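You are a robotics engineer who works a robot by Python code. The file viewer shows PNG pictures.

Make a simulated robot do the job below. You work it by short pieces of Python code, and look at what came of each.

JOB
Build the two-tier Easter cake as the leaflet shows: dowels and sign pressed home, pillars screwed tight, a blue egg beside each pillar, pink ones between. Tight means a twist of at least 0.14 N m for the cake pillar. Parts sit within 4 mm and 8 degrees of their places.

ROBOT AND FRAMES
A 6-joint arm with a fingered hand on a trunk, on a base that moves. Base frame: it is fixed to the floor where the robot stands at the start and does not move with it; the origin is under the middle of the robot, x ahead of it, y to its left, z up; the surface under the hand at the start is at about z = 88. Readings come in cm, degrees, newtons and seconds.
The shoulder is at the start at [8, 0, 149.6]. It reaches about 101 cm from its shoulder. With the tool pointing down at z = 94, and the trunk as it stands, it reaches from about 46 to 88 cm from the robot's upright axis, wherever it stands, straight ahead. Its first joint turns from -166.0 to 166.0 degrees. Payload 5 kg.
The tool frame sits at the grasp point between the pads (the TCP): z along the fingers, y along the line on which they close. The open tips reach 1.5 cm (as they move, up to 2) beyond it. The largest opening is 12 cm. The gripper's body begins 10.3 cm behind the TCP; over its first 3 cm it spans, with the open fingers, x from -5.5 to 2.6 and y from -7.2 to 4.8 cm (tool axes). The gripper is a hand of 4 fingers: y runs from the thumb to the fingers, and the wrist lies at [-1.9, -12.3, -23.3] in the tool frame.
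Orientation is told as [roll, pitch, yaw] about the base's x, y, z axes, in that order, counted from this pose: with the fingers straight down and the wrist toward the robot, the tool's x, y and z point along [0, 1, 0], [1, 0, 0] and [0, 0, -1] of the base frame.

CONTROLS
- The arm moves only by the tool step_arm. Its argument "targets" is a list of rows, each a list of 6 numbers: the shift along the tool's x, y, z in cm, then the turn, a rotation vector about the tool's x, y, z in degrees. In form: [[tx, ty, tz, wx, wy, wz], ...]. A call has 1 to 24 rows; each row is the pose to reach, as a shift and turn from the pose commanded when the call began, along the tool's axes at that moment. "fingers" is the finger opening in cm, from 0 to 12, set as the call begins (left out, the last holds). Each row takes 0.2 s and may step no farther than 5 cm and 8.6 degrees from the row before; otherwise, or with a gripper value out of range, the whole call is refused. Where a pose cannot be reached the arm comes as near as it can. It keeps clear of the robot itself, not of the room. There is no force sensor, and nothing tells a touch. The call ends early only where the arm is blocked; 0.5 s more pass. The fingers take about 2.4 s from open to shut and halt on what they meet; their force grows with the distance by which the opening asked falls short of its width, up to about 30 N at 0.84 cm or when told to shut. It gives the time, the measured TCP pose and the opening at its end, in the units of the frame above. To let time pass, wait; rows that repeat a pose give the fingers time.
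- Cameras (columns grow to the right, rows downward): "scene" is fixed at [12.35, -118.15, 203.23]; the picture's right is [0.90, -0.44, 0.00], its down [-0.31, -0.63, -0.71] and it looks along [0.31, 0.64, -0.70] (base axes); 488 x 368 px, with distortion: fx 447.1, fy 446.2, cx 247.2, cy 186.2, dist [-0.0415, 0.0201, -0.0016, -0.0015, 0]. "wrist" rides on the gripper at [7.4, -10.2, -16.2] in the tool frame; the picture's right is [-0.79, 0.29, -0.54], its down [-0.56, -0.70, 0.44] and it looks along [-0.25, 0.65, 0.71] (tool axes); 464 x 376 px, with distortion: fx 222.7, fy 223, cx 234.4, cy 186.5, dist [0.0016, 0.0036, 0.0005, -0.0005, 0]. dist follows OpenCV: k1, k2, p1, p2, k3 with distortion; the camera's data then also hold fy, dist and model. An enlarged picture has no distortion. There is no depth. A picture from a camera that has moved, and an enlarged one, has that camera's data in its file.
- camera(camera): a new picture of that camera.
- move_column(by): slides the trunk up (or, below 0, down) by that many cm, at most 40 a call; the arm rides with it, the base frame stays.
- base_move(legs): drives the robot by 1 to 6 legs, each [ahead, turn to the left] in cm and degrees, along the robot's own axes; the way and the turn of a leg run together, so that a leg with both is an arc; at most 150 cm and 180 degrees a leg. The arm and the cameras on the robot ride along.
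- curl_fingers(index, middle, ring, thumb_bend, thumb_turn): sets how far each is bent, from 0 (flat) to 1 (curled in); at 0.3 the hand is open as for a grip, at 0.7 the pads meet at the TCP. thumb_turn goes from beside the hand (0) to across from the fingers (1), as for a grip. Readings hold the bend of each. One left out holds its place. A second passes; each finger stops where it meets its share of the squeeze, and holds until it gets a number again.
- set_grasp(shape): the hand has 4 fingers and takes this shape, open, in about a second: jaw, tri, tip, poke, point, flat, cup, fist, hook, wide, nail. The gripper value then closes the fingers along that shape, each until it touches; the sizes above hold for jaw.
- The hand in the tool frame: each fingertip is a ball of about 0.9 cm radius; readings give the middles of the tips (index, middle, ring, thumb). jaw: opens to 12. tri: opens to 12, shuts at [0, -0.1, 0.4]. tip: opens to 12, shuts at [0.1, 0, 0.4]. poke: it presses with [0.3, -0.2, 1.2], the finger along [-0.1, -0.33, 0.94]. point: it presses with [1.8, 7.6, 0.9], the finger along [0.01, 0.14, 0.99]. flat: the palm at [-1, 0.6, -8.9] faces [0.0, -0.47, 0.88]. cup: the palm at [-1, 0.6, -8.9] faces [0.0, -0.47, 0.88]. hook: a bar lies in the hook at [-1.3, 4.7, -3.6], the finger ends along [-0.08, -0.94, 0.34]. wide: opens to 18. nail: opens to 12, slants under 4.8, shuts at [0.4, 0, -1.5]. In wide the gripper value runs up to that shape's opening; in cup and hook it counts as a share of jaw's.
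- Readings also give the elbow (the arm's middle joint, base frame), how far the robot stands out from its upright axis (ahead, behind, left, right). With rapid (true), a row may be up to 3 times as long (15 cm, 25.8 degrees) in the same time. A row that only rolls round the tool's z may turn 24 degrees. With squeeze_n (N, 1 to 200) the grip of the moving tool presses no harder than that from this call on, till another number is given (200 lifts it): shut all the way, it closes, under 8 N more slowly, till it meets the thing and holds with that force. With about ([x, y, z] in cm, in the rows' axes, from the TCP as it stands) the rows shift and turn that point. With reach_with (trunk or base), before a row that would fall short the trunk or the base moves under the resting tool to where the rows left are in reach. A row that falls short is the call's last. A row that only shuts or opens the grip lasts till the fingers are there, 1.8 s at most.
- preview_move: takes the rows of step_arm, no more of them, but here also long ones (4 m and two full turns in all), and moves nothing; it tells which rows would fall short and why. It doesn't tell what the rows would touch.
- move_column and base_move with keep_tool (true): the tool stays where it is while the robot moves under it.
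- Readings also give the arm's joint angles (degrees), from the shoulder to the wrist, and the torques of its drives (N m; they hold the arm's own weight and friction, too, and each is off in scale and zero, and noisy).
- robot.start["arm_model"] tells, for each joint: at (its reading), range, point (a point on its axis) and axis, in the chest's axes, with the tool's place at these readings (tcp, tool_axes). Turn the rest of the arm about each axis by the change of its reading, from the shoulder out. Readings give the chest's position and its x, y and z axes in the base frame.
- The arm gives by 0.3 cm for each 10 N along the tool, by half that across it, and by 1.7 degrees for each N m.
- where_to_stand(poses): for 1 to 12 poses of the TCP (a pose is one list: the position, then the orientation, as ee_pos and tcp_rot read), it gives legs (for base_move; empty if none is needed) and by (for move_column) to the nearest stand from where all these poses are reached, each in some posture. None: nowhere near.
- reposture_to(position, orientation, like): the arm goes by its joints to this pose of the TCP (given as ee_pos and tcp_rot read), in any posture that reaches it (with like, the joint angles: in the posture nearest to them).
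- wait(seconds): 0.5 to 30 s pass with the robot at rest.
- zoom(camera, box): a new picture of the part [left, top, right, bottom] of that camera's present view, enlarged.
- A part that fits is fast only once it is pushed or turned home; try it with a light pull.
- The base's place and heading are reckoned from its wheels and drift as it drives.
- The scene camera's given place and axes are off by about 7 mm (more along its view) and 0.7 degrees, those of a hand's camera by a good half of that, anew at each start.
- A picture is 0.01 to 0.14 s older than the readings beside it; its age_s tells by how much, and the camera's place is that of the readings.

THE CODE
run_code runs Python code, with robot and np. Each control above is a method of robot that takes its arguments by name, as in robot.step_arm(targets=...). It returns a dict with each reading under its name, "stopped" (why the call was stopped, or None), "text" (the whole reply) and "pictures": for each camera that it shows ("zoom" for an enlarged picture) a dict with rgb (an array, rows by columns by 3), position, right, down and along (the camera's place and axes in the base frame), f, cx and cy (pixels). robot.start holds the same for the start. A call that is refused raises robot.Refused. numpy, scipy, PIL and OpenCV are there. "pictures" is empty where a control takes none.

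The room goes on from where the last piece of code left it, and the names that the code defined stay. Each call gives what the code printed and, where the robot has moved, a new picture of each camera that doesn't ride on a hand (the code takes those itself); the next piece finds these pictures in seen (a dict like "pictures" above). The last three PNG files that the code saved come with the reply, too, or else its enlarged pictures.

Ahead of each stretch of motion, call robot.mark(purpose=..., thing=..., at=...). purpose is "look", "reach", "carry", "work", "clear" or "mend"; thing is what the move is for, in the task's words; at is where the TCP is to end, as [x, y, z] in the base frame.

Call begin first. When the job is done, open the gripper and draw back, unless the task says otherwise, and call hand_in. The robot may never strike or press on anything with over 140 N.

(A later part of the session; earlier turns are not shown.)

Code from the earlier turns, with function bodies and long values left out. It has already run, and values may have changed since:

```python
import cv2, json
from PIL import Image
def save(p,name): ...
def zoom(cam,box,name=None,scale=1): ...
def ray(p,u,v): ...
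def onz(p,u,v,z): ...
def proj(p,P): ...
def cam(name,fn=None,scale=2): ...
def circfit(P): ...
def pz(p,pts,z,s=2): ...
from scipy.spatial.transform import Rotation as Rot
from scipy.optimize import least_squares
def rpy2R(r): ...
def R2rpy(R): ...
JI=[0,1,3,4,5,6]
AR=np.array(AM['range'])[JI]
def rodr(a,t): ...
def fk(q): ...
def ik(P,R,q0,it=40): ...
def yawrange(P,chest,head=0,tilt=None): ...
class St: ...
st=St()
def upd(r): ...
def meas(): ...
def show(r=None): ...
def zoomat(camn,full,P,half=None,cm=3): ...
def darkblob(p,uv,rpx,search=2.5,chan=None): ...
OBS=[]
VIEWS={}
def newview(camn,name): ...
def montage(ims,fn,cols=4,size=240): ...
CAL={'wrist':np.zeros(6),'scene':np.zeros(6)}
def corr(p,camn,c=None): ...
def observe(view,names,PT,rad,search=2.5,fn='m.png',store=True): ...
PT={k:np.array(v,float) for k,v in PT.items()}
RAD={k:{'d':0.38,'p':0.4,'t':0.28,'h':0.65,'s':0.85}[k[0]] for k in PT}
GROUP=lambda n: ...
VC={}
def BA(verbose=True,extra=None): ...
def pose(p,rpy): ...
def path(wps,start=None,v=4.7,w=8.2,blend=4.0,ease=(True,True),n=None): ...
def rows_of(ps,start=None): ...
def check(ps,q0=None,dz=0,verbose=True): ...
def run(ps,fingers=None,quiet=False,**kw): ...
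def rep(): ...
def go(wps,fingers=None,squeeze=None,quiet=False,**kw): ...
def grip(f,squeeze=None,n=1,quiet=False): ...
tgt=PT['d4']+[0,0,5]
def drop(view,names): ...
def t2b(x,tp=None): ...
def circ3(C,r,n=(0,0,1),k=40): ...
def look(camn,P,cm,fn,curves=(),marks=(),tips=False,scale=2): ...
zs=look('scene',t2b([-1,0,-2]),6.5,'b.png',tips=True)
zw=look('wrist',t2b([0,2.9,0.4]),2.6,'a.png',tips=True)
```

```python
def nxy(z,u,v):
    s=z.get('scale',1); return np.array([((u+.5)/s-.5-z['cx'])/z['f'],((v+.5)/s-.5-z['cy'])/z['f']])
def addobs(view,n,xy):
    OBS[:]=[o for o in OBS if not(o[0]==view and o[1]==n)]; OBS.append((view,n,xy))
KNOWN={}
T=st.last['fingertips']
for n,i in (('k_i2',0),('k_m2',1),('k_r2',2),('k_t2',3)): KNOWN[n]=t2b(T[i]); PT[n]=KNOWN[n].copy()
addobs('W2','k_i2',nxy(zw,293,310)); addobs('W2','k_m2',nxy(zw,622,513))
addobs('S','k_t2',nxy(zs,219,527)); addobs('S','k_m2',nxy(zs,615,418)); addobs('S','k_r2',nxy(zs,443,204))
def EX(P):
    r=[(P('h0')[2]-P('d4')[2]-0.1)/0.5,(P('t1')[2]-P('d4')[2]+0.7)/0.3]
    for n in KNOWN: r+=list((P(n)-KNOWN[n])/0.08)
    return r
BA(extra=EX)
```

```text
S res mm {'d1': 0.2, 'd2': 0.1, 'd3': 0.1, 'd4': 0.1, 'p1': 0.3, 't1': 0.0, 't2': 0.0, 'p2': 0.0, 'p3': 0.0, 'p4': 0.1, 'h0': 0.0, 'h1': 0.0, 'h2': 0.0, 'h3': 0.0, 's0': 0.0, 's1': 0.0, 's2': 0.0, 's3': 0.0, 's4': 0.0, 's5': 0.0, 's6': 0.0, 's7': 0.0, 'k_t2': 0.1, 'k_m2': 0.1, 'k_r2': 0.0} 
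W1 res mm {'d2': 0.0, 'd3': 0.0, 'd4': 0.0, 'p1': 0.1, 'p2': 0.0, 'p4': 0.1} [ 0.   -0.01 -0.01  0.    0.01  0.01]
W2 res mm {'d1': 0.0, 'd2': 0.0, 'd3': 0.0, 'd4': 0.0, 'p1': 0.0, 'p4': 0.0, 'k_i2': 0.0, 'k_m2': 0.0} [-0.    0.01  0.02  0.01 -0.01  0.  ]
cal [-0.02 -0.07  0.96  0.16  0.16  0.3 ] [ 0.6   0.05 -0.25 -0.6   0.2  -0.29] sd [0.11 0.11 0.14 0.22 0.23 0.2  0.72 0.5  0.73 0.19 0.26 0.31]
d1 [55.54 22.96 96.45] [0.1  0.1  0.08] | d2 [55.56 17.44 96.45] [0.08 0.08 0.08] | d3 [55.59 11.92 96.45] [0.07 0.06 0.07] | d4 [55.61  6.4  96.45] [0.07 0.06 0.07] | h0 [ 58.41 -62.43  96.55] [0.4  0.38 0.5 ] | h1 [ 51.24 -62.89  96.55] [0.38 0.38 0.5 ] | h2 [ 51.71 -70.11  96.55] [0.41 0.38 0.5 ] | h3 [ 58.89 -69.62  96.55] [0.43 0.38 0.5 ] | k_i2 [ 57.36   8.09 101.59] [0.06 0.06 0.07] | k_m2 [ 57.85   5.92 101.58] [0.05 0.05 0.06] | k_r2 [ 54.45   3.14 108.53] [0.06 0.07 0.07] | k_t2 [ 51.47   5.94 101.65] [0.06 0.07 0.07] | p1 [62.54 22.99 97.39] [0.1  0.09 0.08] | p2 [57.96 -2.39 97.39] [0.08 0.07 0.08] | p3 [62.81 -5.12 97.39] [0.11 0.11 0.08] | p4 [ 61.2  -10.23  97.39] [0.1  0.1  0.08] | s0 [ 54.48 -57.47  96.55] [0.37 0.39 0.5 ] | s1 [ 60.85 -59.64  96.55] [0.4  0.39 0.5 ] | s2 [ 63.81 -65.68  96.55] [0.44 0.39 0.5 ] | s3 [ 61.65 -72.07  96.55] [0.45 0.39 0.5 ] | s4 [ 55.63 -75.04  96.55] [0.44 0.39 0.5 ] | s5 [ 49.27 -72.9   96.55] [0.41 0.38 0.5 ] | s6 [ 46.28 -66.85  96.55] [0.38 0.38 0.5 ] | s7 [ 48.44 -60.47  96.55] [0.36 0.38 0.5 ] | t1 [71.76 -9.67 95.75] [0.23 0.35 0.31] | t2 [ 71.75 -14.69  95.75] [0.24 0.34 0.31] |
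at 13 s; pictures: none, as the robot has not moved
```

```python
g=PT['d4']+[0,0,-0.8]-rpy2R([0,0,10])@[0,0.1,0]
robot.mark(purpose='reach',thing='dowel',at=g.round(1).tolist())
go([pose(g+[0,0,0.1],[0,0,10])],v=2.5)
zw=look('wrist',t2b([0,0,1]),6,'a.png',tips=True)
grip(0,squeeze=14)
zw=look('wrist',t2b([0,0,2]),6,'b.png',tips=True,marks=[PT['d4']])
```

```text
check rows 4 err 0.02 margin 29 elbow z 110 maxdq 4 q [-34.   8. 104. -14. -78.  22.]
t 14.5 pos [55.51, 6.65, 95.63] rot [-0.2, 0.0, 9.9] w 3.89 | err [-0.    0.27 -0.12] [-0.2  -0.03 -0.1 ]
   tips [[1.2, 2.92, 0.46], [-1.14, 2.91, 0.48], [-3.31, -0.8, -6.61], [0.03, -3.0, 0.41]] q [-34.0, 7.9, 0.0, 104.1, -14.2, -77.8, 22.1] tau [-0.65, 15.04, 2.09, 9.54, -0.27, 1.13, 0.29]
t 16.6 pos [55.52, 6.65, 95.66] rot [-0.2, -0.1, 9.9] w 0.24 | err [ 0.01  0.27 -0.09] [-0.18 -0.13 -0.1 ]
   tips [[1.13, 0.61, 0.36], [-1.24, 1.02, 0.48], [-3.32, -0.81, -7.16], [0.24, -0.97, 0.25]] q [-34.0, 7.9, 0.0, 104.1, -14.3, -77.7, 22.1] tau [-0.16, 14.04, 1.51, 9.23, -0.16, 0.95, 0.26]
at 17 s; pictures: scene, a.png, b.png
```

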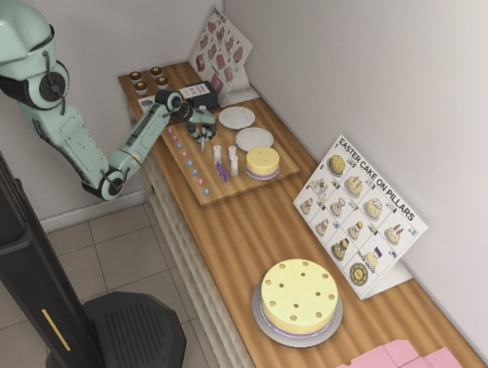

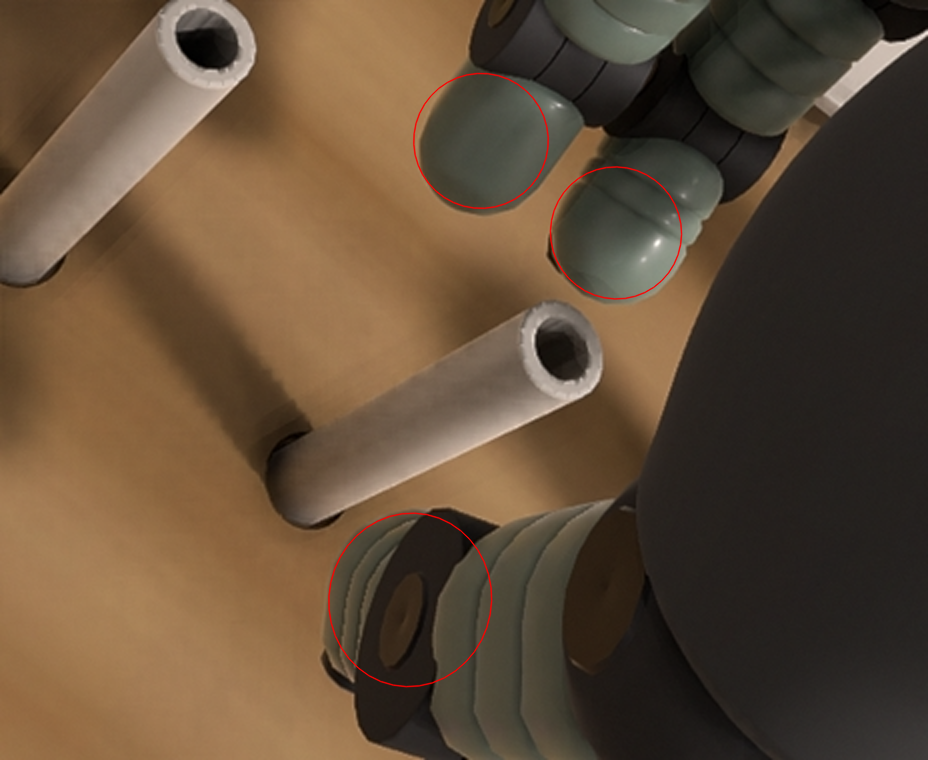

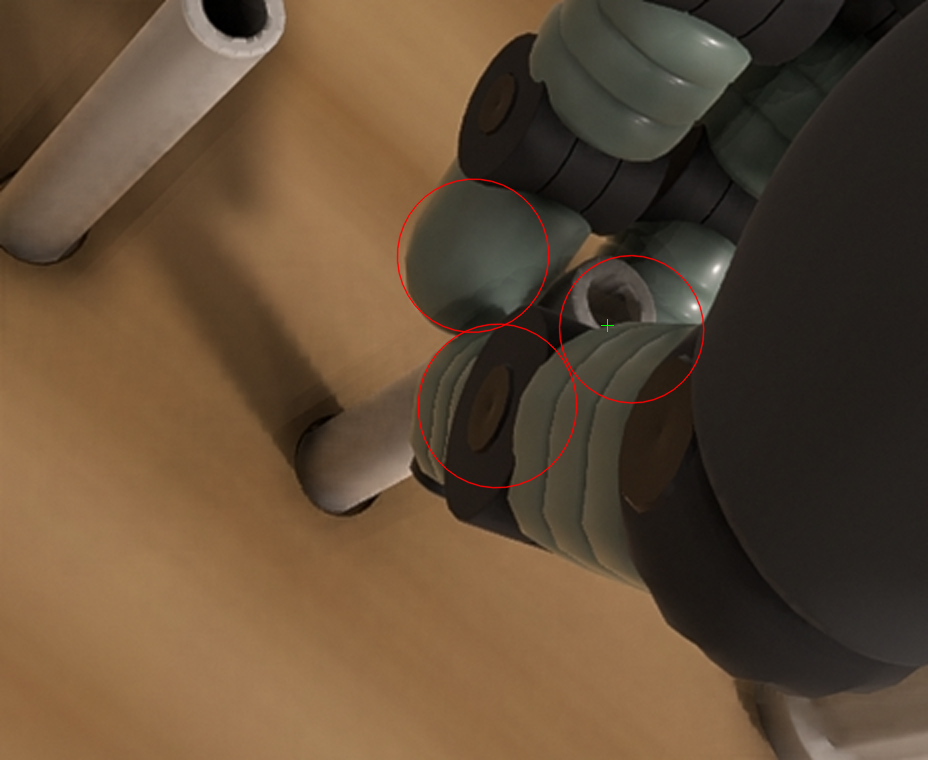

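```python
p0=st.cmd[0]
hov=PT['h3']+[0,0,9.0]
robot.mark(purpose='carry',thing='dowel',at=hov.round(1).tolist())
ps=path([pose(p0+[0,0,2.5],[0,0,10])],v=1.6,ease=(True,False))
ps+=path([pose(p0+[0,0,12],[0,0,10]),pose(hov+[0,6,2],[0,0,-32]),pose(hov,[0,0,-35])],start=ps[-1],ease=(False,True),blend=5)
check(ps); run(ps)
newview('wrist','W3'); cam('wrist','w3.png')
observe('W3',['h0','h1','h2','h3']+['s%d'%i for i in range(8)],PT,RAD,search=1.0,fn='m2.png')
zs=look('scene',t2b([0,0,4]),9,'b.png',tips=True)
```

```text
check rows 21 err 0.00 margin 17 elbow z 110 maxdq 7 q [ 47.  34.  81.   8. -79. -12.]
t 21.5 pos [58.93, -69.6, 105.67] rot [0.0, 0.3, -35.0] w 0.34 | err [0.04 0.02 0.12] [ 0.17  0.25 -0.  ]
   tips [[1.09, 0.49, 0.32], [-1.12, 1.16, 0.44], [-3.34, -0.51, -7.79], [-0.03, -0.98, 0.18]] q [47.0, 34.3, 0.0, 80.7, 7.6, -78.9, -11.7] tau [-0.48, 25.17, 1.47, 9.65, 0.35, 1.06, 0.31]
s6 out
s7 out
at 21 s; pictures: scene, w3.png, m2.png, b.png
```

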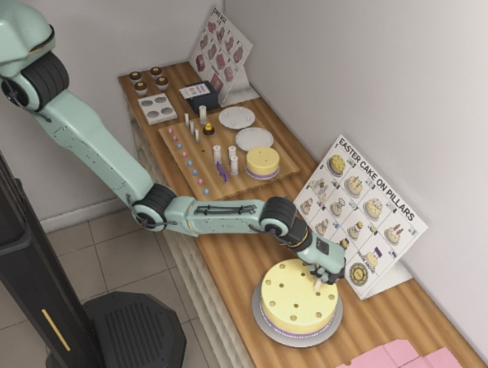

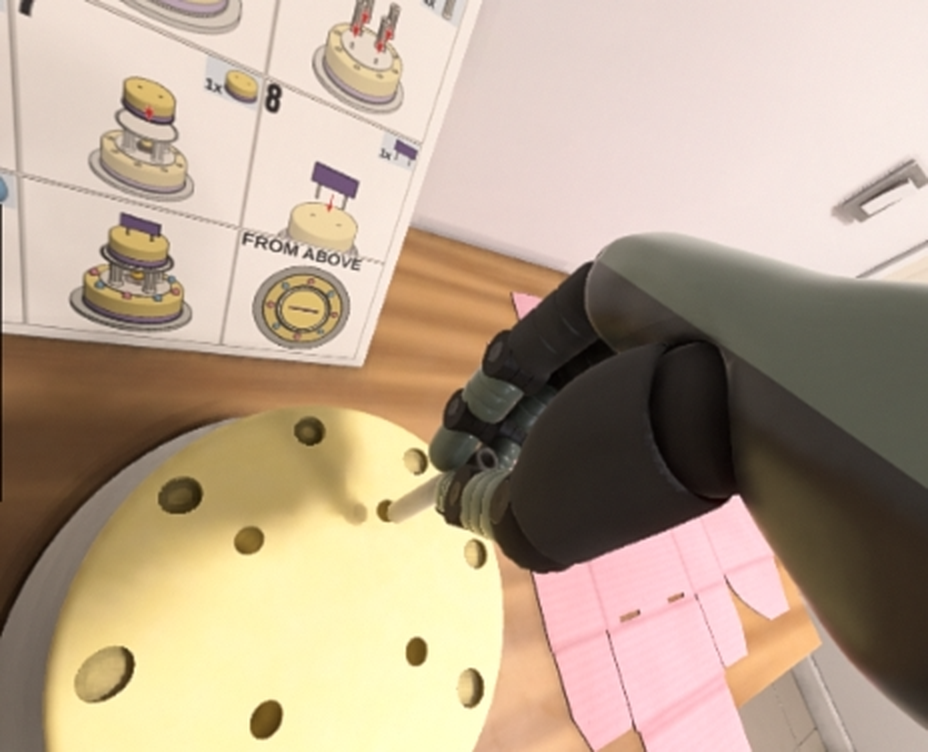

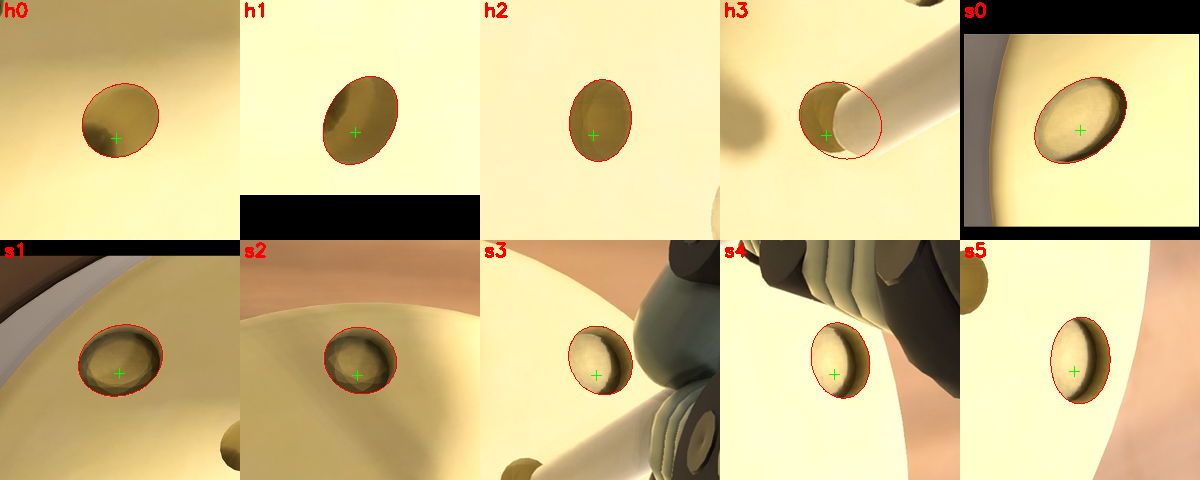

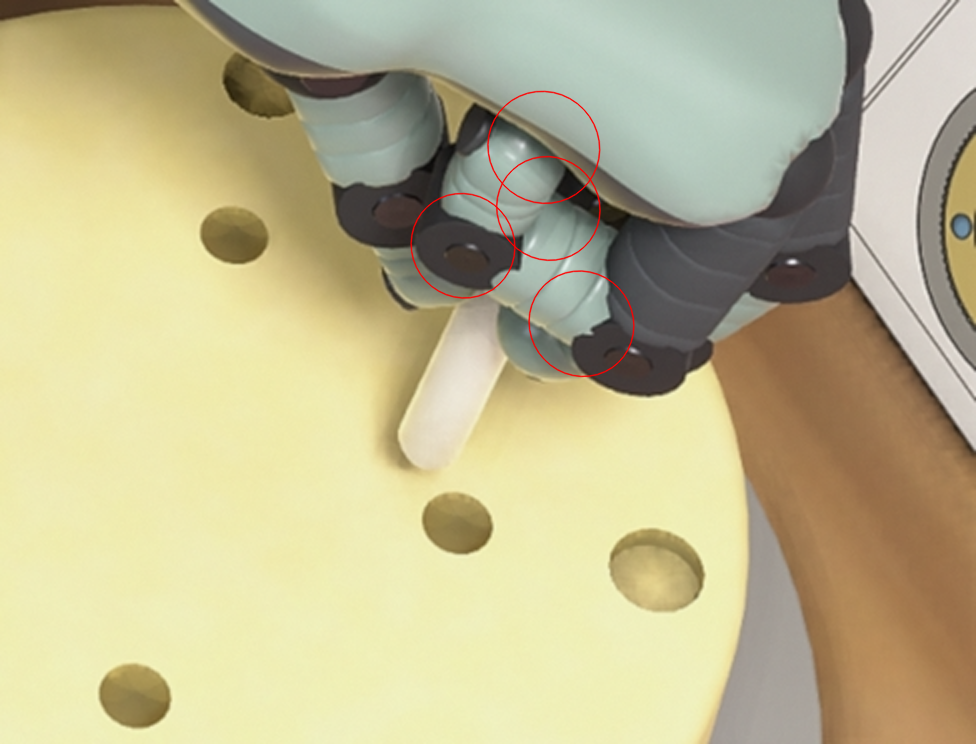

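```python
drop('W3',['h3'])
BA(extra=EX)
zs=look('scene',t2b([0,0,4.5]),5,'b.png',tips=True)
zw=look('wrist',t2b([0,0,2.5]),4,'a.png',tips=True)
```

```text
S res mm {'d1': 0.2, 'd2': 0.2, 'd3': 0.1, 'd4': 0.1, 'p1': 0.3, 't1': 0.0, 't2': 0.0, 'p2': 0.1, 'p3': 0.0, 'p4': 0.1, 'h0': 0.1, 'h1': 0.1, 'h2': 0.0, 'h3': 0.0, 's0': 0.1, 's1': 0.0, 's2': 0.0, 's3': 0.1, 's4': 0.1, 's5': 0.0, 's6': 0.0, 's7': 0.0, 'k_t2': 0.0, 'k_m2': 0.1, 'k_r2': 0.0} 
W1 res mm {'d2': 0.0, 'd3': 0.0, 'd4': 0.0, 'p1': 0.1, 'p2': 0.0, 'p4': 0.1} [-0.02 -0.01 -0.01  0.   -0.02  0.01]
W2 res mm {'d1': 0.0, 'd2': 0.0, 'd3': 0.0, 'd4': 0.0, 'p1': 0.1, 'p4': 0.1, 'k_i2': 0.0, 'k_m2': 0.0} [ 0.02 -0.    0.02  0.03  0.01 -0.01]
W3 res mm {'h0': 0.0, 'h1': 0.0, 'h2': 0.0, 's0': 0.0, 's1': 0.0, 's2': 0.0, 's3': 0.0, 's4': 0.0, 's5': 0.0} [-0.    0.01  0.01 -0.02  0.02  0.01]
cal [-0.03  0.01  1.03  0.31  0.11  0.15] [ 0.62 -0.19 -0.17 -0.65  0.24 -0.62] sd [0.1  0.09 0.09 0.15 0.18 0.11 0.47 0.38 0.51 0.15 0.18 0.14]
d1 [55.5  22.89 96.45] [0.07 0.08 0.07] | d2 [55.54 17.39 96.45] [0.06 0.06 0.07] | d3 [55.59 11.89 96.45] [0.06 0.06 0.07] | d4 [55.64  6.38 96.45] [0.06 0.06 0.07] | h0 [ 58.63 -62.46  96.88] [0.1  0.1  0.19] | h1 [ 51.45 -62.97  96.88] [0.09 0.1  0.19] | h2 [ 51.96 -70.16  96.88] [0.1  0.12 0.18] | h3 [ 59.15 -69.63  96.88] [0.11 0.12 0.19] | k_i2 [ 57.36   8.08 101.59] [0.06 0.06 0.07] | k_m2 [ 57.86   5.93 101.59] [0.05 0.05 0.06] | k_r2 [ 54.45   3.14 108.54] [0.06 0.07 0.06] | k_t2 [ 51.48   5.93 101.64] [0.05 0.07 0.06] | p1 [62.49 22.95 97.4 ] [0.07 0.08 0.07] | p2 [58.02 -2.36 97.4 ] [0.06 0.06 0.07] | p3 [62.89 -5.05 97.4 ] [0.08 0.09 0.08] | p4 [ 61.29 -10.17  97.4 ] [0.07 0.07 0.07] | s0 [ 54.67 -57.53  96.88] [0.09 0.09 0.19] | s1 [ 61.05 -59.66  96.88] [0.11 0.09 0.19] | s2 [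 64.05 -65.67  96.88] [0.12 0.11 0.19] | s3 [ 61.92 -72.05  96.88] [0.12 0.13 0.18] | s4 [ 55.92 -75.05  96.88] [0.11 0.14 0.18] | s5 [ 49.54 -72.94  96.88] [0.11 0.13 0.18] | s6 [ 46.53 -66.93  96.88] [0.11 0.11 0.19] | s7 [ 48.65 -60.56  96.88] [0.1  0.1  0.19] | t1 [71.89 -9.51 95.75] [0.2  0.32 0.31] | t2 [ 71.91 -14.52  95.75] [0.2  0.31 0.31] |
at 21 s; pictures: b.png, a.png
```

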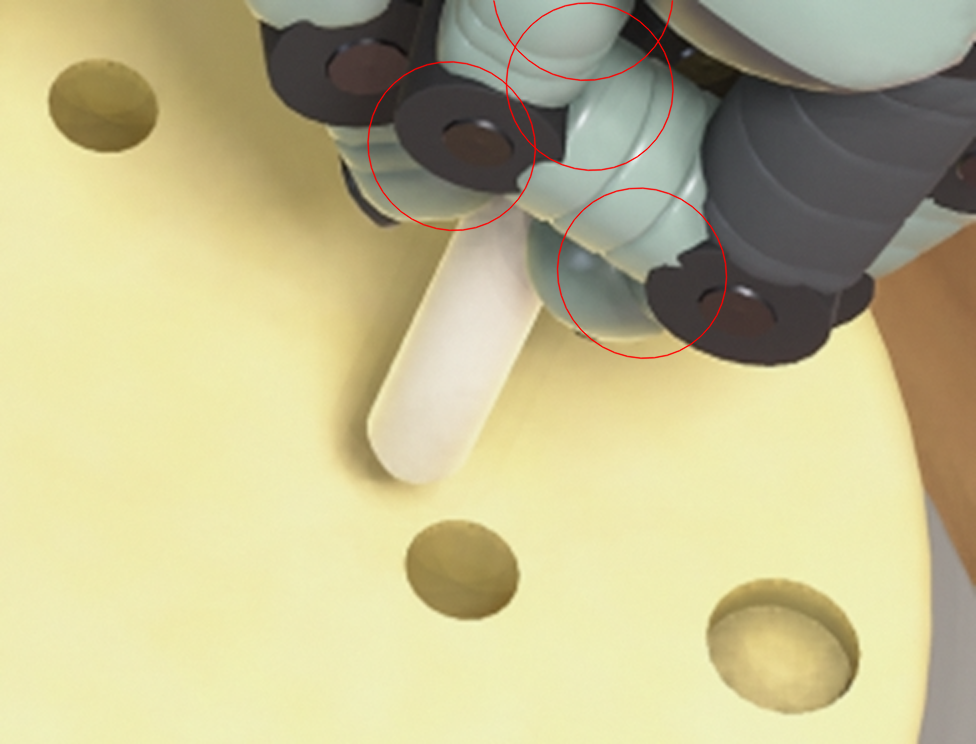

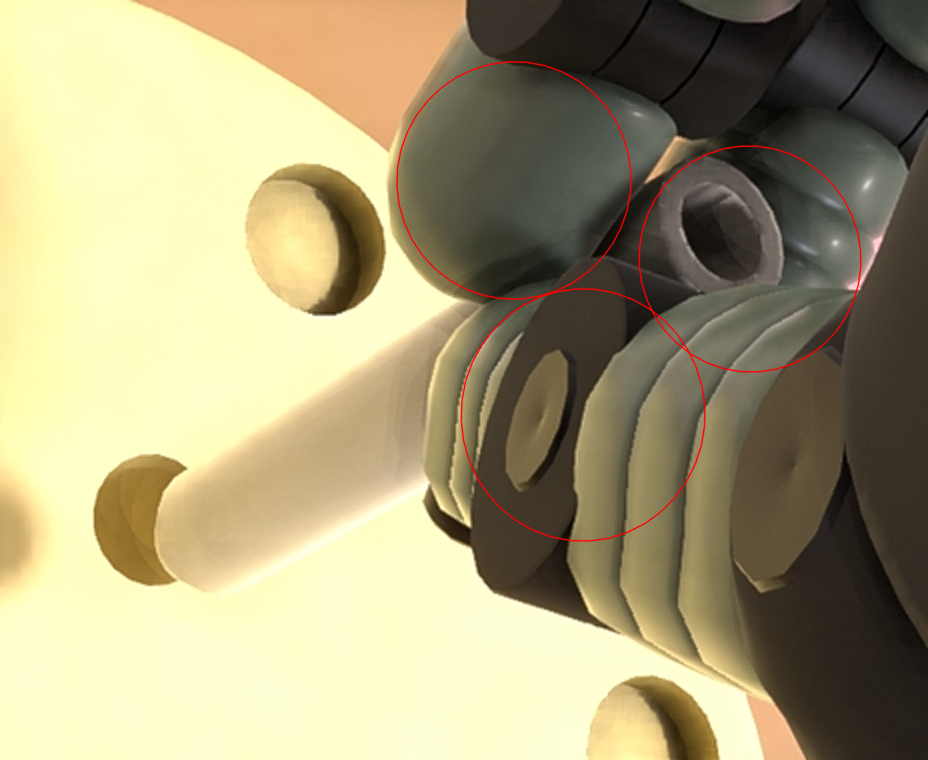

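```python
def zr(z,u,v):
    s=z.get('scale',1); return ray(z,(u+.5)/s-.5,(v+.5)/s-.5)
def tri(*rays):
    A=np.zeros((3,3)); b=np.zeros(3)
    for o,d in rays:
        M=np.eye(3)-np.outer(d,d); A+=M; b+=M@o
    P=np.linalg.solve(A,b); return P,[round(float(np.linalg.norm(np.cross(P-o,d))),3) for o,d in rays]
def b2t(P,tp=None):
    p,R=tp or meas(); return (np.array(P)-p)@R
B,e=tri(zr(zs,419,437),zr(zw,212,530)); print('bottom',B.round(2),e,b2t(B).round(2))
o,d1=zr(zs,419,437); _,d2=zr(zs,500,255); n=np.cross(d1,d2)
ow,dw=zr(zw,721,228); Tp=ow+dw*((o-ow)@n)/(dw@n); print('top',Tp.round(2),b2t(Tp).round(2),np.linalg.norm(Tp-B))
ax=(B-Tp)/np.linalg.norm(B-Tp); print('axis',ax.round(3),np.degrees(np.arccos(-ax[2])))
Hh,e=tri(zr(zs,462,569),zr(zw,153,520)); print('hole',Hh.round(2),e,PT['h3'].round(2))
```

```text
bottom [ 58.6  -69.07  99.27] [0.014, 0.014] [ 0.25 -0.55  6.4 ]
top [ 59.07 -69.69 106.8 ] [ 0.    0.16 -1.13] 7.568134439870514
axis [-0.063  0.083 -0.995] 5.966957173183854
hole [ 59.15 -69.63  96.89] [0.007, 0.007] [ 59.15 -69.63  96.88]
at 21 s; pictures: none, as the robot has not moved
```

```python
def rot_to(a,b):
    a=np.array(a,float)/np.linalg.norm(a); b=np.array(b,float)/np.linalg.norm(b); c=np.cross(a,b); s=np.linalg.norm(c)
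    return np.eye(3) if s<1e-9 else rodr(c/s,np.arctan2(s,a@b))
def fixpose(B,target,dR=np.eye(3)):
    # commanded pose that takes the held point B (as seen now) to target, turned by dR
    p,R=meas(); pn=np.array(target)+dR@(p-B)
    return (st.cmd[0]+(pn-p), dR@st.cmd[1])
held=dict(B=b2t(B),T=b2t(Tp))
tp=fixpose(B,Hh+[0,0,0.5],rot_to(ax,[0,0,-1]))
robot.mark(purpose='carry',thing='dowel',at=tp[0].round(1).tolist())
go([tp],v=1.5,w=3)
def dview():
    B=t2b(held['B']);T=t2b(held['T']); cs=[circ3(B,0.6,T-B),circ3(T,0.6,T-B),np.array([B,T])]
    return look('scene',t2b([0,0,4.5]),5,'b.png',curves=cs),look('wrist',t2b([0,0,2.5]),4,'a.png',curves=cs)
zs,zw=dview(); print(t2b(held['B'])-Hh)
```

```text
check rows 2 err 0.00 margin 40 elbow z 116 maxdq 4 q [ 47.  30.  83.   7. -71. -13.]
t 22.4 pos [59.14, -69.53, 103.71] rot [-1.7, -5.8, -34.9] w 0.18 | err [0.09 0.12 0.01] [ 0.05 -0.19  0.02]
   tips [[1.09, 0.49, 0.32], [-1.12, 1.16, 0.44], [-3.34, -0.51, -7.79], [0.0, -0.94, 0.31]] q [46.7, 29.5, 0.0, 83.3, 7.5, -70.5, -12.7] tau [-0.75, 25.04, 1.74, 9.84, 0.57, 1.27, 0.26]
[0.10615936 0.08648962 0.38783559]
at 22 s; pictures: scene, b.png, a.png
```

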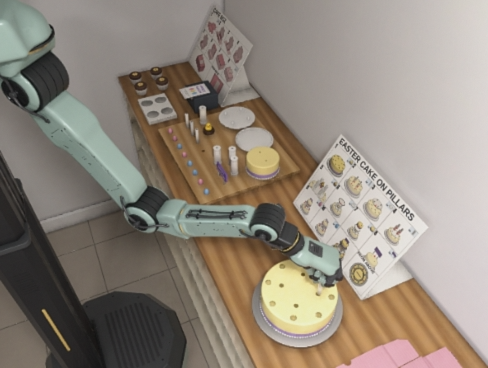

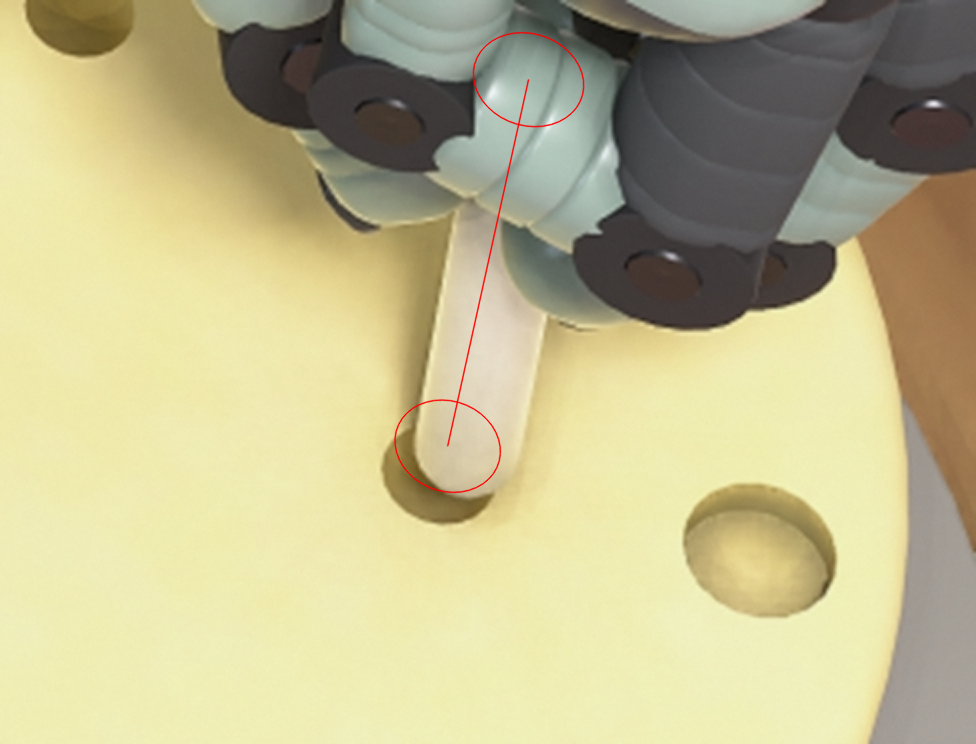

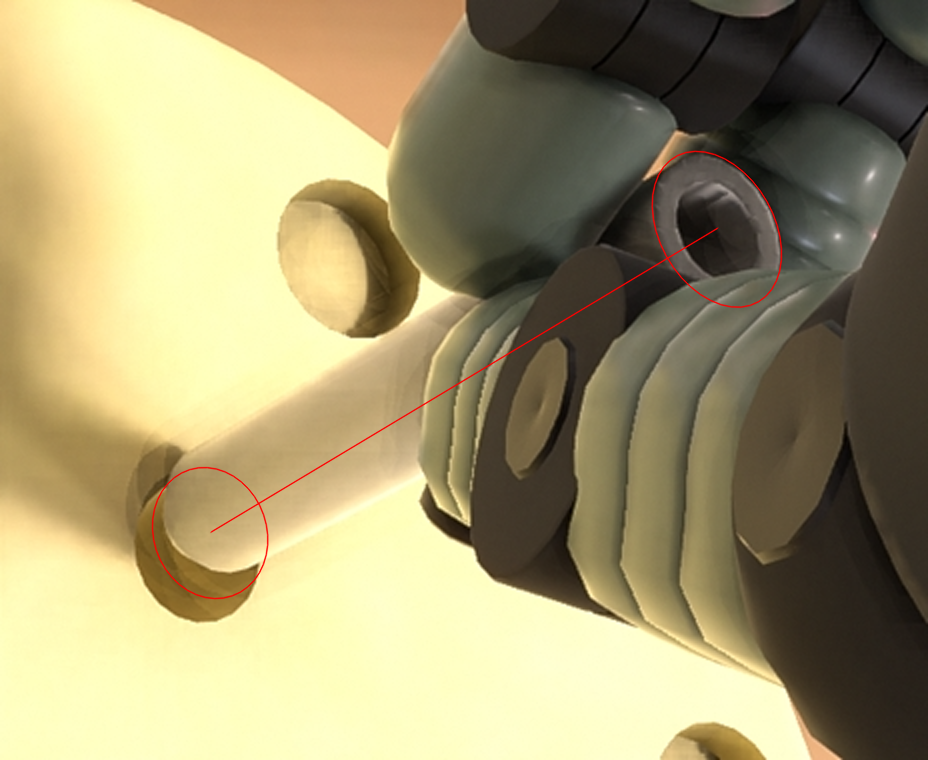

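```python
def dmeas(sb,sa,wb,wt):
    B,e=tri(zr(zs,*sb),zr(zw,*wb))
    o,d1=zr(zs,*sb); _,d2=zr(zs,*sa); n=np.cross(d1,d2)
    ow,dw=zr(zw,*wt); Tp=ow+dw*((o-ow)@n)/(dw@n); ax=(B-Tp)/np.linalg.norm(B-Tp)
    print('bottom',B.round(2),e,b2t(B).round(2),'top',b2t(Tp).round(2),'len %.2f'%np.linalg.norm(Tp-B),'axis',ax.round(3))
    held['B']=b2t(B); held['T']=b2t(Tp); return B,Tp,ax
B,Tp,ax=dmeas((468,452),(495,300),(221,507),(715,226)); print(B-Hh)
Hh2,e=tri(zr(zs,440,473),zr(zw,198,553)); print(Hh2,e)
cs=[circ3(B,0.6,ax),circ3(Tp,0.6,ax),circ3(Hh,0.65)]
zs=look('scene',B,2.5,'b.png',curves=cs); zw=look('wrist',B,2,'a.png',curves=cs)
```

```text
bottom [ 59.46 -69.71  97.26] [0.019, 0.019] [ 0.23 -0.29  6.45] top [-0.02  0.22 -1.05] len 7.52 axis [ 0.029 -0.017 -0.999]
[ 0.30555764 -0.07830265  0.36824805]
[ 59.17208909 -69.62419299  96.86982001] [0.002, 0.002]
at 22 s; pictures: b.png, a.png
```

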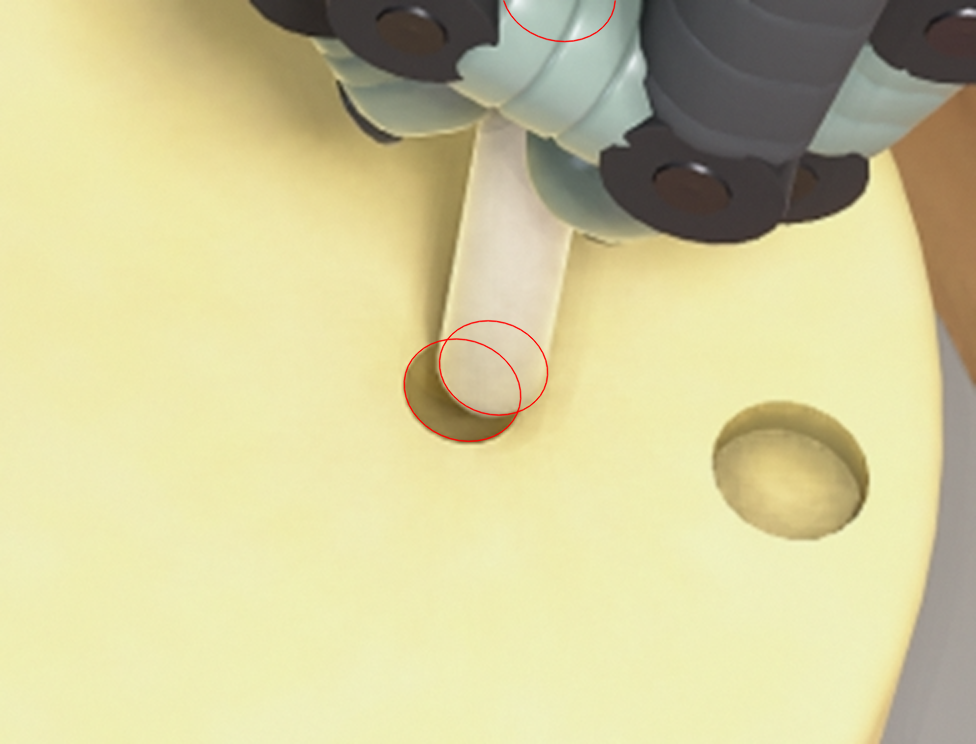

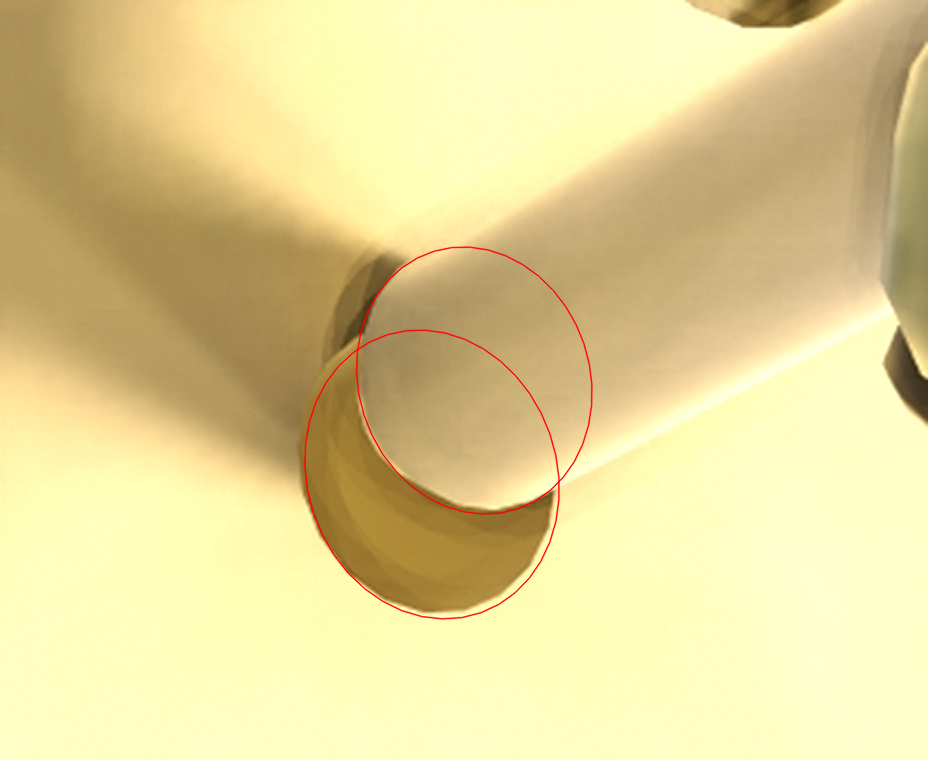

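```python
dR=rot_to(ax,[0,0,-1])
a=fixpose(B,Hh+[0,0,0.25],dR); b=fixpose(B,Hh+[0,0,-0.9],dR)
robot.mark(purpose='work',thing='dowel',at=(b[0]+[0,0,-3.6]).round(1).tolist())
run([a]+path([b],start=a,v=0.5))
zs,zw=dview(); print(t2b(held['B'])-Hh)
```

```text
t 23.7 pos [59.13, -69.58, 102.34] rot [-2.0, -3.8, -34.9] w 0.29 | err [ 0.2  0.1 -0.1] [-0.01 -0.01 -0.  ]
   tips [[1.16, 0.68, 0.35], [-1.05, 0.97, 0.51], [-3.34, -0.51, -7.79], [0.0, -0.94, 0.31]] q [46.5, 30.2, 0.0, 80.6, 6.8, -70.5, -12.8] tau [-0.86, 23.87, 1.52, 9.37, 0.53, 1.16, 0.31]
[ 0.09147417 -0.02712436 -1.01055008]
at 24 s; pictures: scene, b.png, a.png
```

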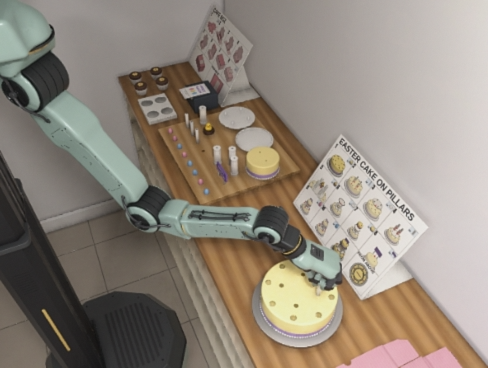

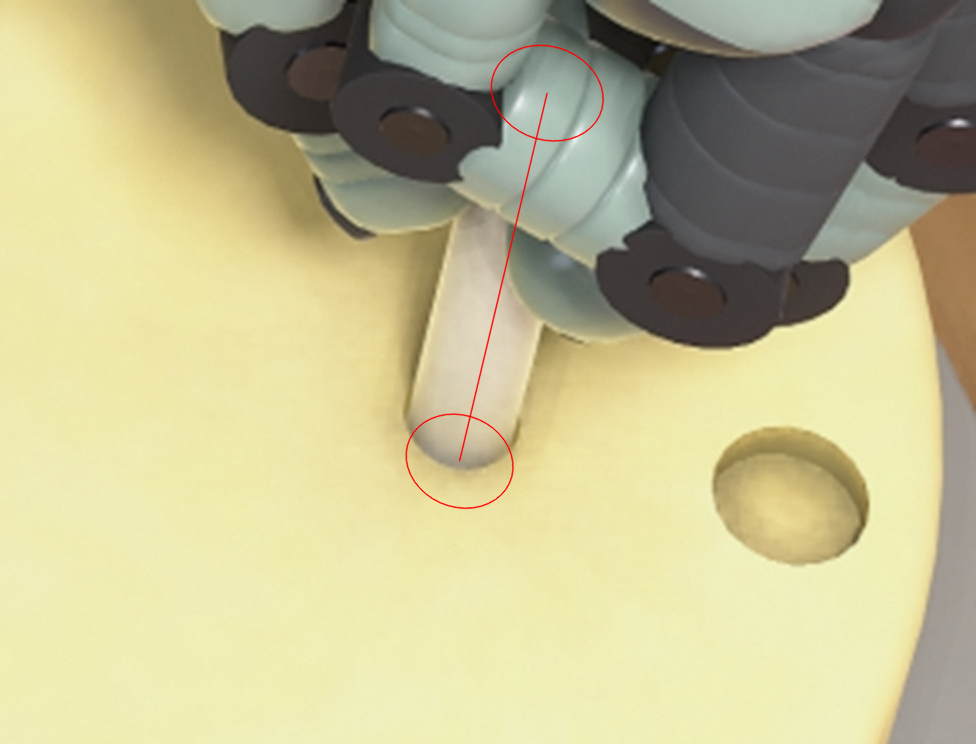

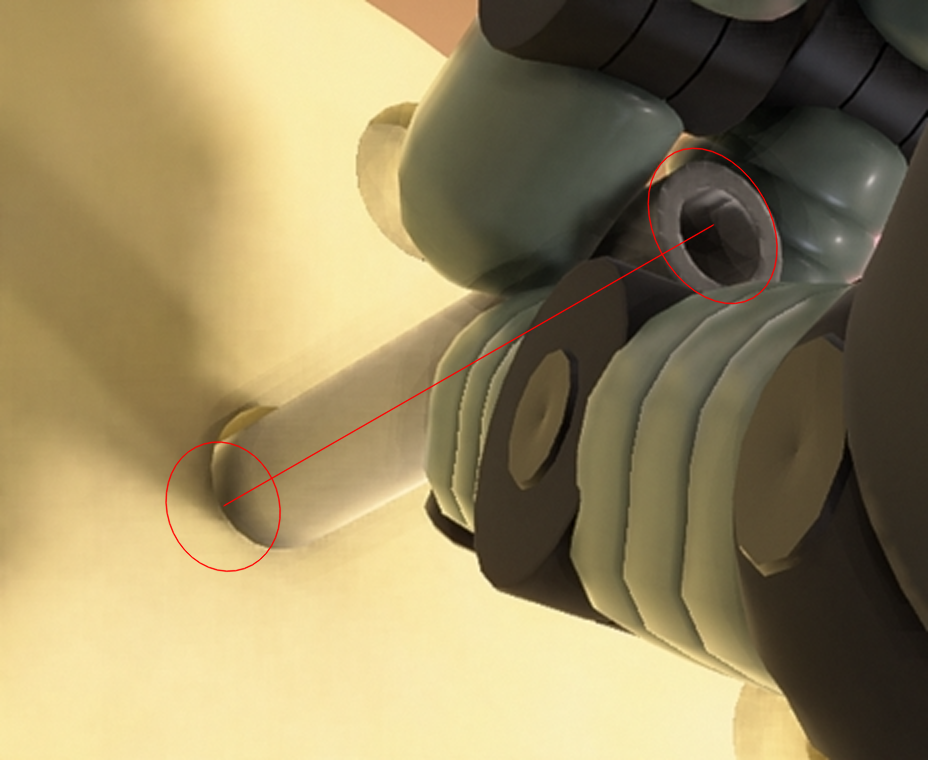

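```python
go([(st.cmd[0]+[-0.05,0,-3.4],st.cmd[1])],v=1.0)
zs,zw=dview(); print(t2b(held['B'])-Hh)
```

```text
check rows 5 err 0.01 margin 45 elbow z 116 maxdq 1 q [ 47.  29.  77.   7. -66. -14.]
t 25.2 pos [59.04, -69.49, 98.93] rot [-2.0, -3.8, -34.9] w 0.29 | err [ 0.16  0.19 -0.11] [-0.01 -0.01 -0.  ]
   tips [[1.16, 0.68, 0.35], [-1.05, 0.97, 0.51], [-3.34, -0.51, -7.79], [0.0, -0.94, 0.31]] q [46.6, 29.1, 0.0, 76.7, 7.1, -65.5, -13.5] tau [-0.83, 24.47, 1.71, 9.35, 0.24, 1.37, 0.28]
[ 1.47417106e-03  6.28756425e-02 -4.42055008e+00]
at 25 s; pictures: scene, b.png, a.png
```

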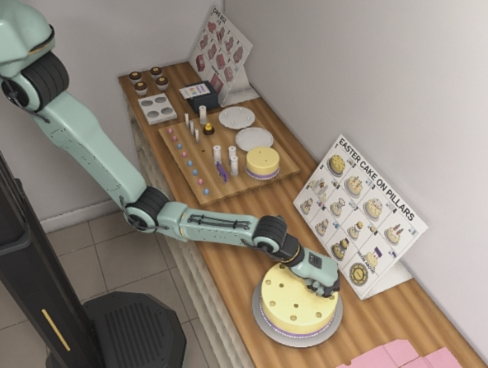

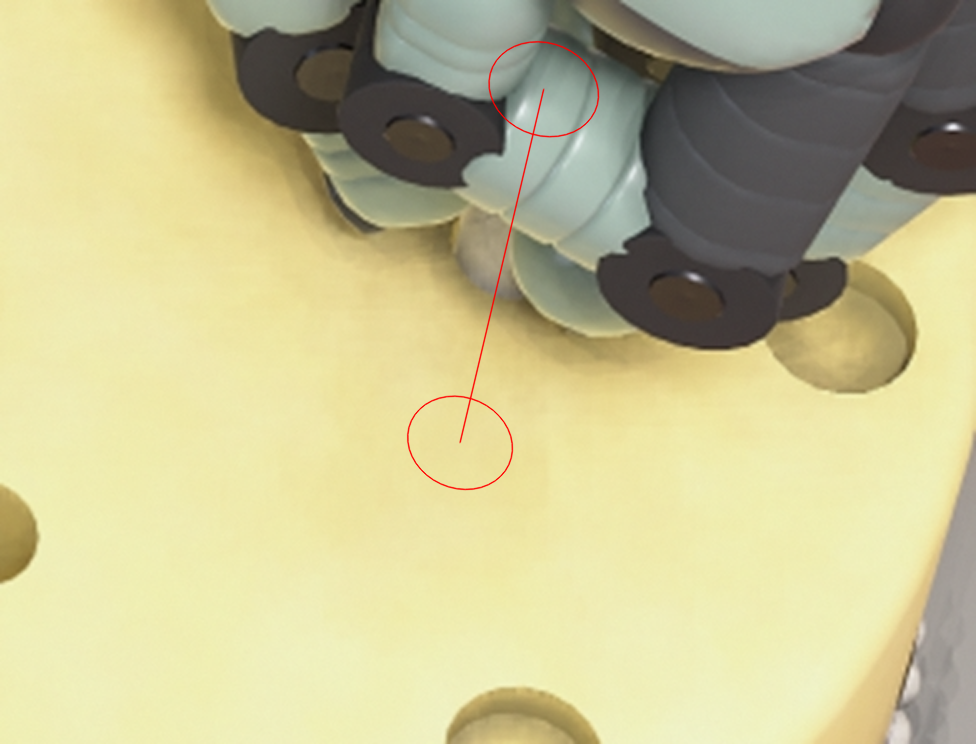

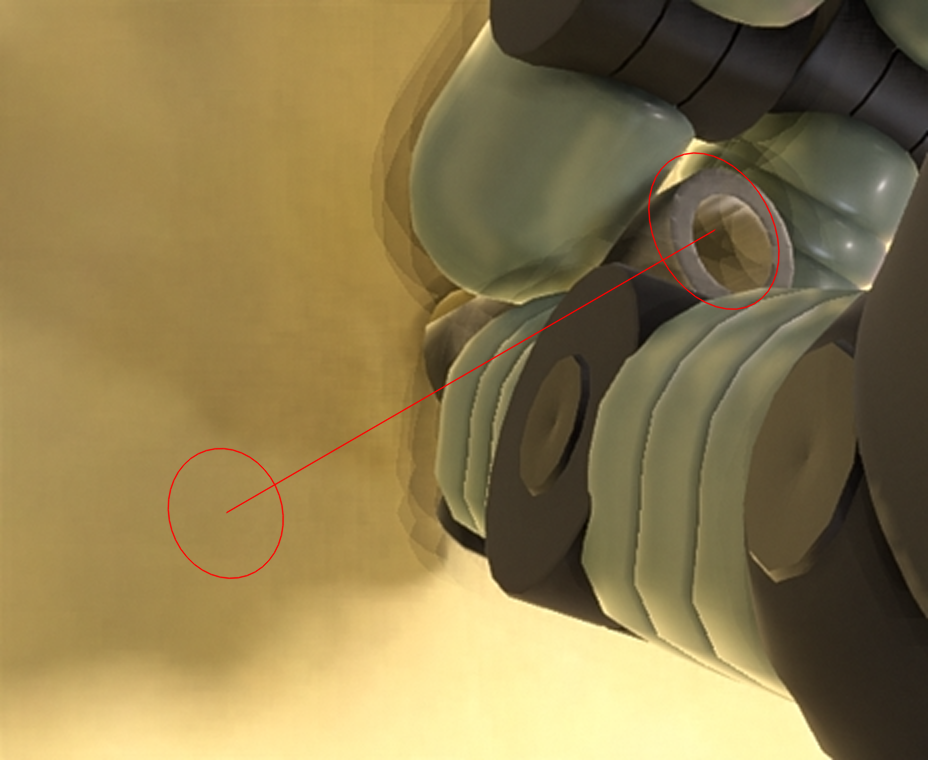

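```python
up=pose(Hh+[0,0,6.0],[0,0,-35])
robot.mark(purpose='clear',thing='dowel',at=up[0].round(1).tolist())
run([st.cmd]*2+path([up],v=2.0),fingers=3.2)
zs=look('scene',Hh,5,'b.png'); zw=look('wrist',Hh+[0,0,1],4,'a.png')
```

```text
t 27.5 pos [59.13, -69.51, 102.81] rot [0.1, 0.0, -35.0] w 3.07 | err [-0.02  0.12 -0.08] [ 0.08 -0.06 -0.  ]
   tips [[1.09, 2.45, 0.52], [-1.05, 2.48, 0.54], [-3.36, -0.85, -6.59], [0.08, -2.61, 0.45]] q [46.8, 33.2, 0.0, 77.7, 7.8, -74.6, -12.1] tau [-0.08, 25.34, 2.16, 8.97, 0.61, 0.99, 0.24]
at 27 s; pictures: scene, b.png, a.png
```

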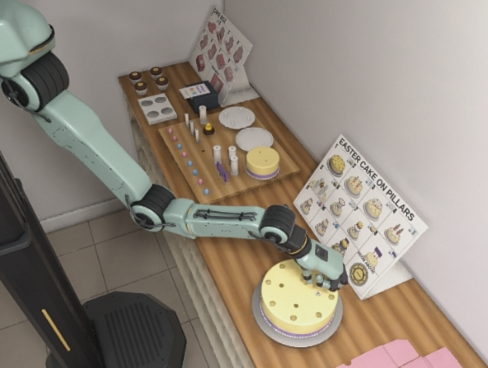

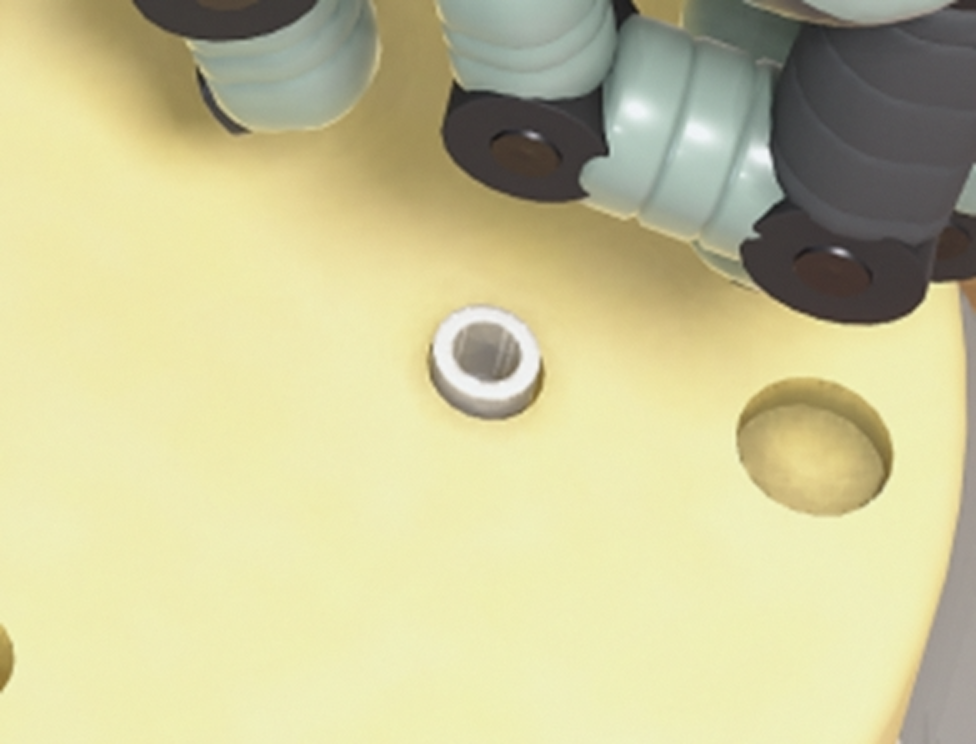

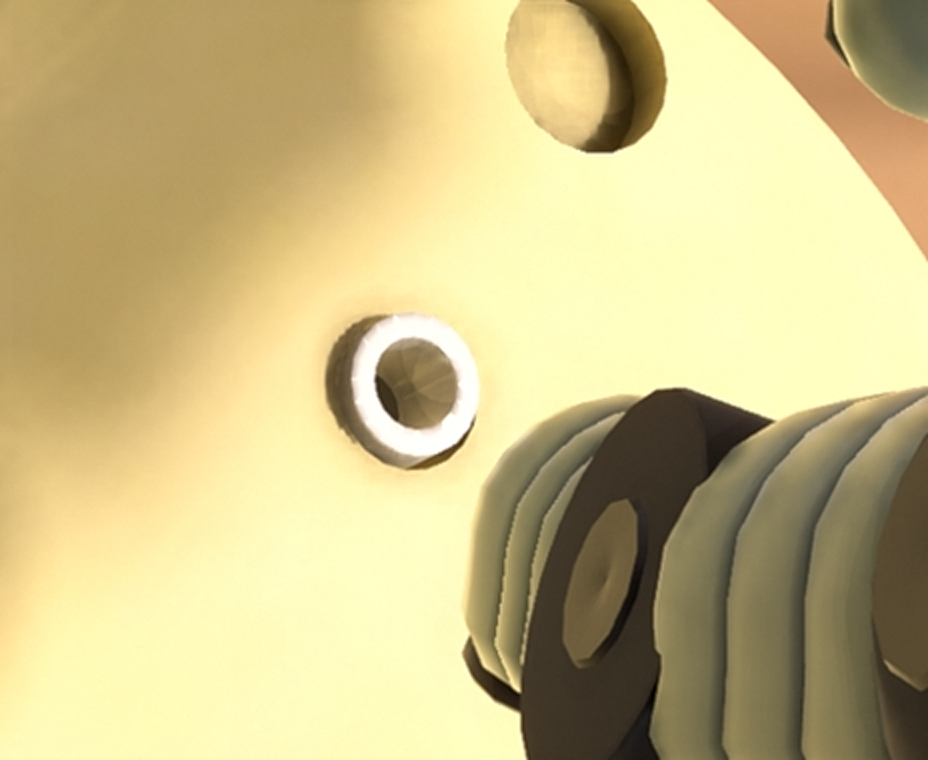

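```python
print(tri(zr(zs,487,352),zr(zw,416,384)))
def errfix(p,R):
    # command that should bring the measured pose to (p,R), given the present tracking error
    pm,Rm=meas(); return (np.array(p)-(pm-st.cmd[0]), (st.cmd[1]@Rm.T)@R)
def fetch_dowel(n,view):
    R=rpy2R([0,0,15]); g=PT[n]+[0,0,-0.8]-R@[0,0.2,0]
    robot.mark(purpose='reach',thing='dowel',at=g.round(1).tolist())
    go([pose(st.cmd[0]+[0,5,3.5],[0,0,-30]),pose(g+[0,-7,9],[0,0,12]),(g+[0,0,3.5],R)],fingers=3.4,blend=6)
    newview('wrist',view); observe(view,[k for k in ['d1','d2','d3'] if k<=n]+['p1'],PT,RAD,search=1.0,fn='m2.png')
    BA(False,extra=EX); print(PT[n].round(2),VC[view].round(2))
    return R
R=fetch_dowel('d3','W4')
```

```text
(array([ 59.25046895, -69.5775161 ,  97.06489245]), [0.07, 0.07])
check rows 20 err 0.00 margin 22 elbow z 109 maxdq 8 q [-38.  13. 103. -14. -82.  20.]
t 31.9 pos [55.46, 12.06, 98.92] rot [-0.3, -0.1, 14.9] w 3.25 | err [ 0.06  0.22 -0.23] [-0.26 -0.17 -0.1 ]
   tips [[1.04, 2.55, 0.53], [-1.09, 2.58, 0.53], [-3.36, -0.85, -6.59], [0.07, -2.68, 0.46]] q [-38.7, 13.0, 0.0, 102.9, -14.0, -81.5, 20.7] tau [0.93, 16.32, 1.34, 9.46, -0.21, 1.15, 0.22]
[55.59 11.88 96.45] [ 0.01 -0.02  0.01  0.01  0.02  0.04]
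at 32 s; pictures: scene, m2.png
```

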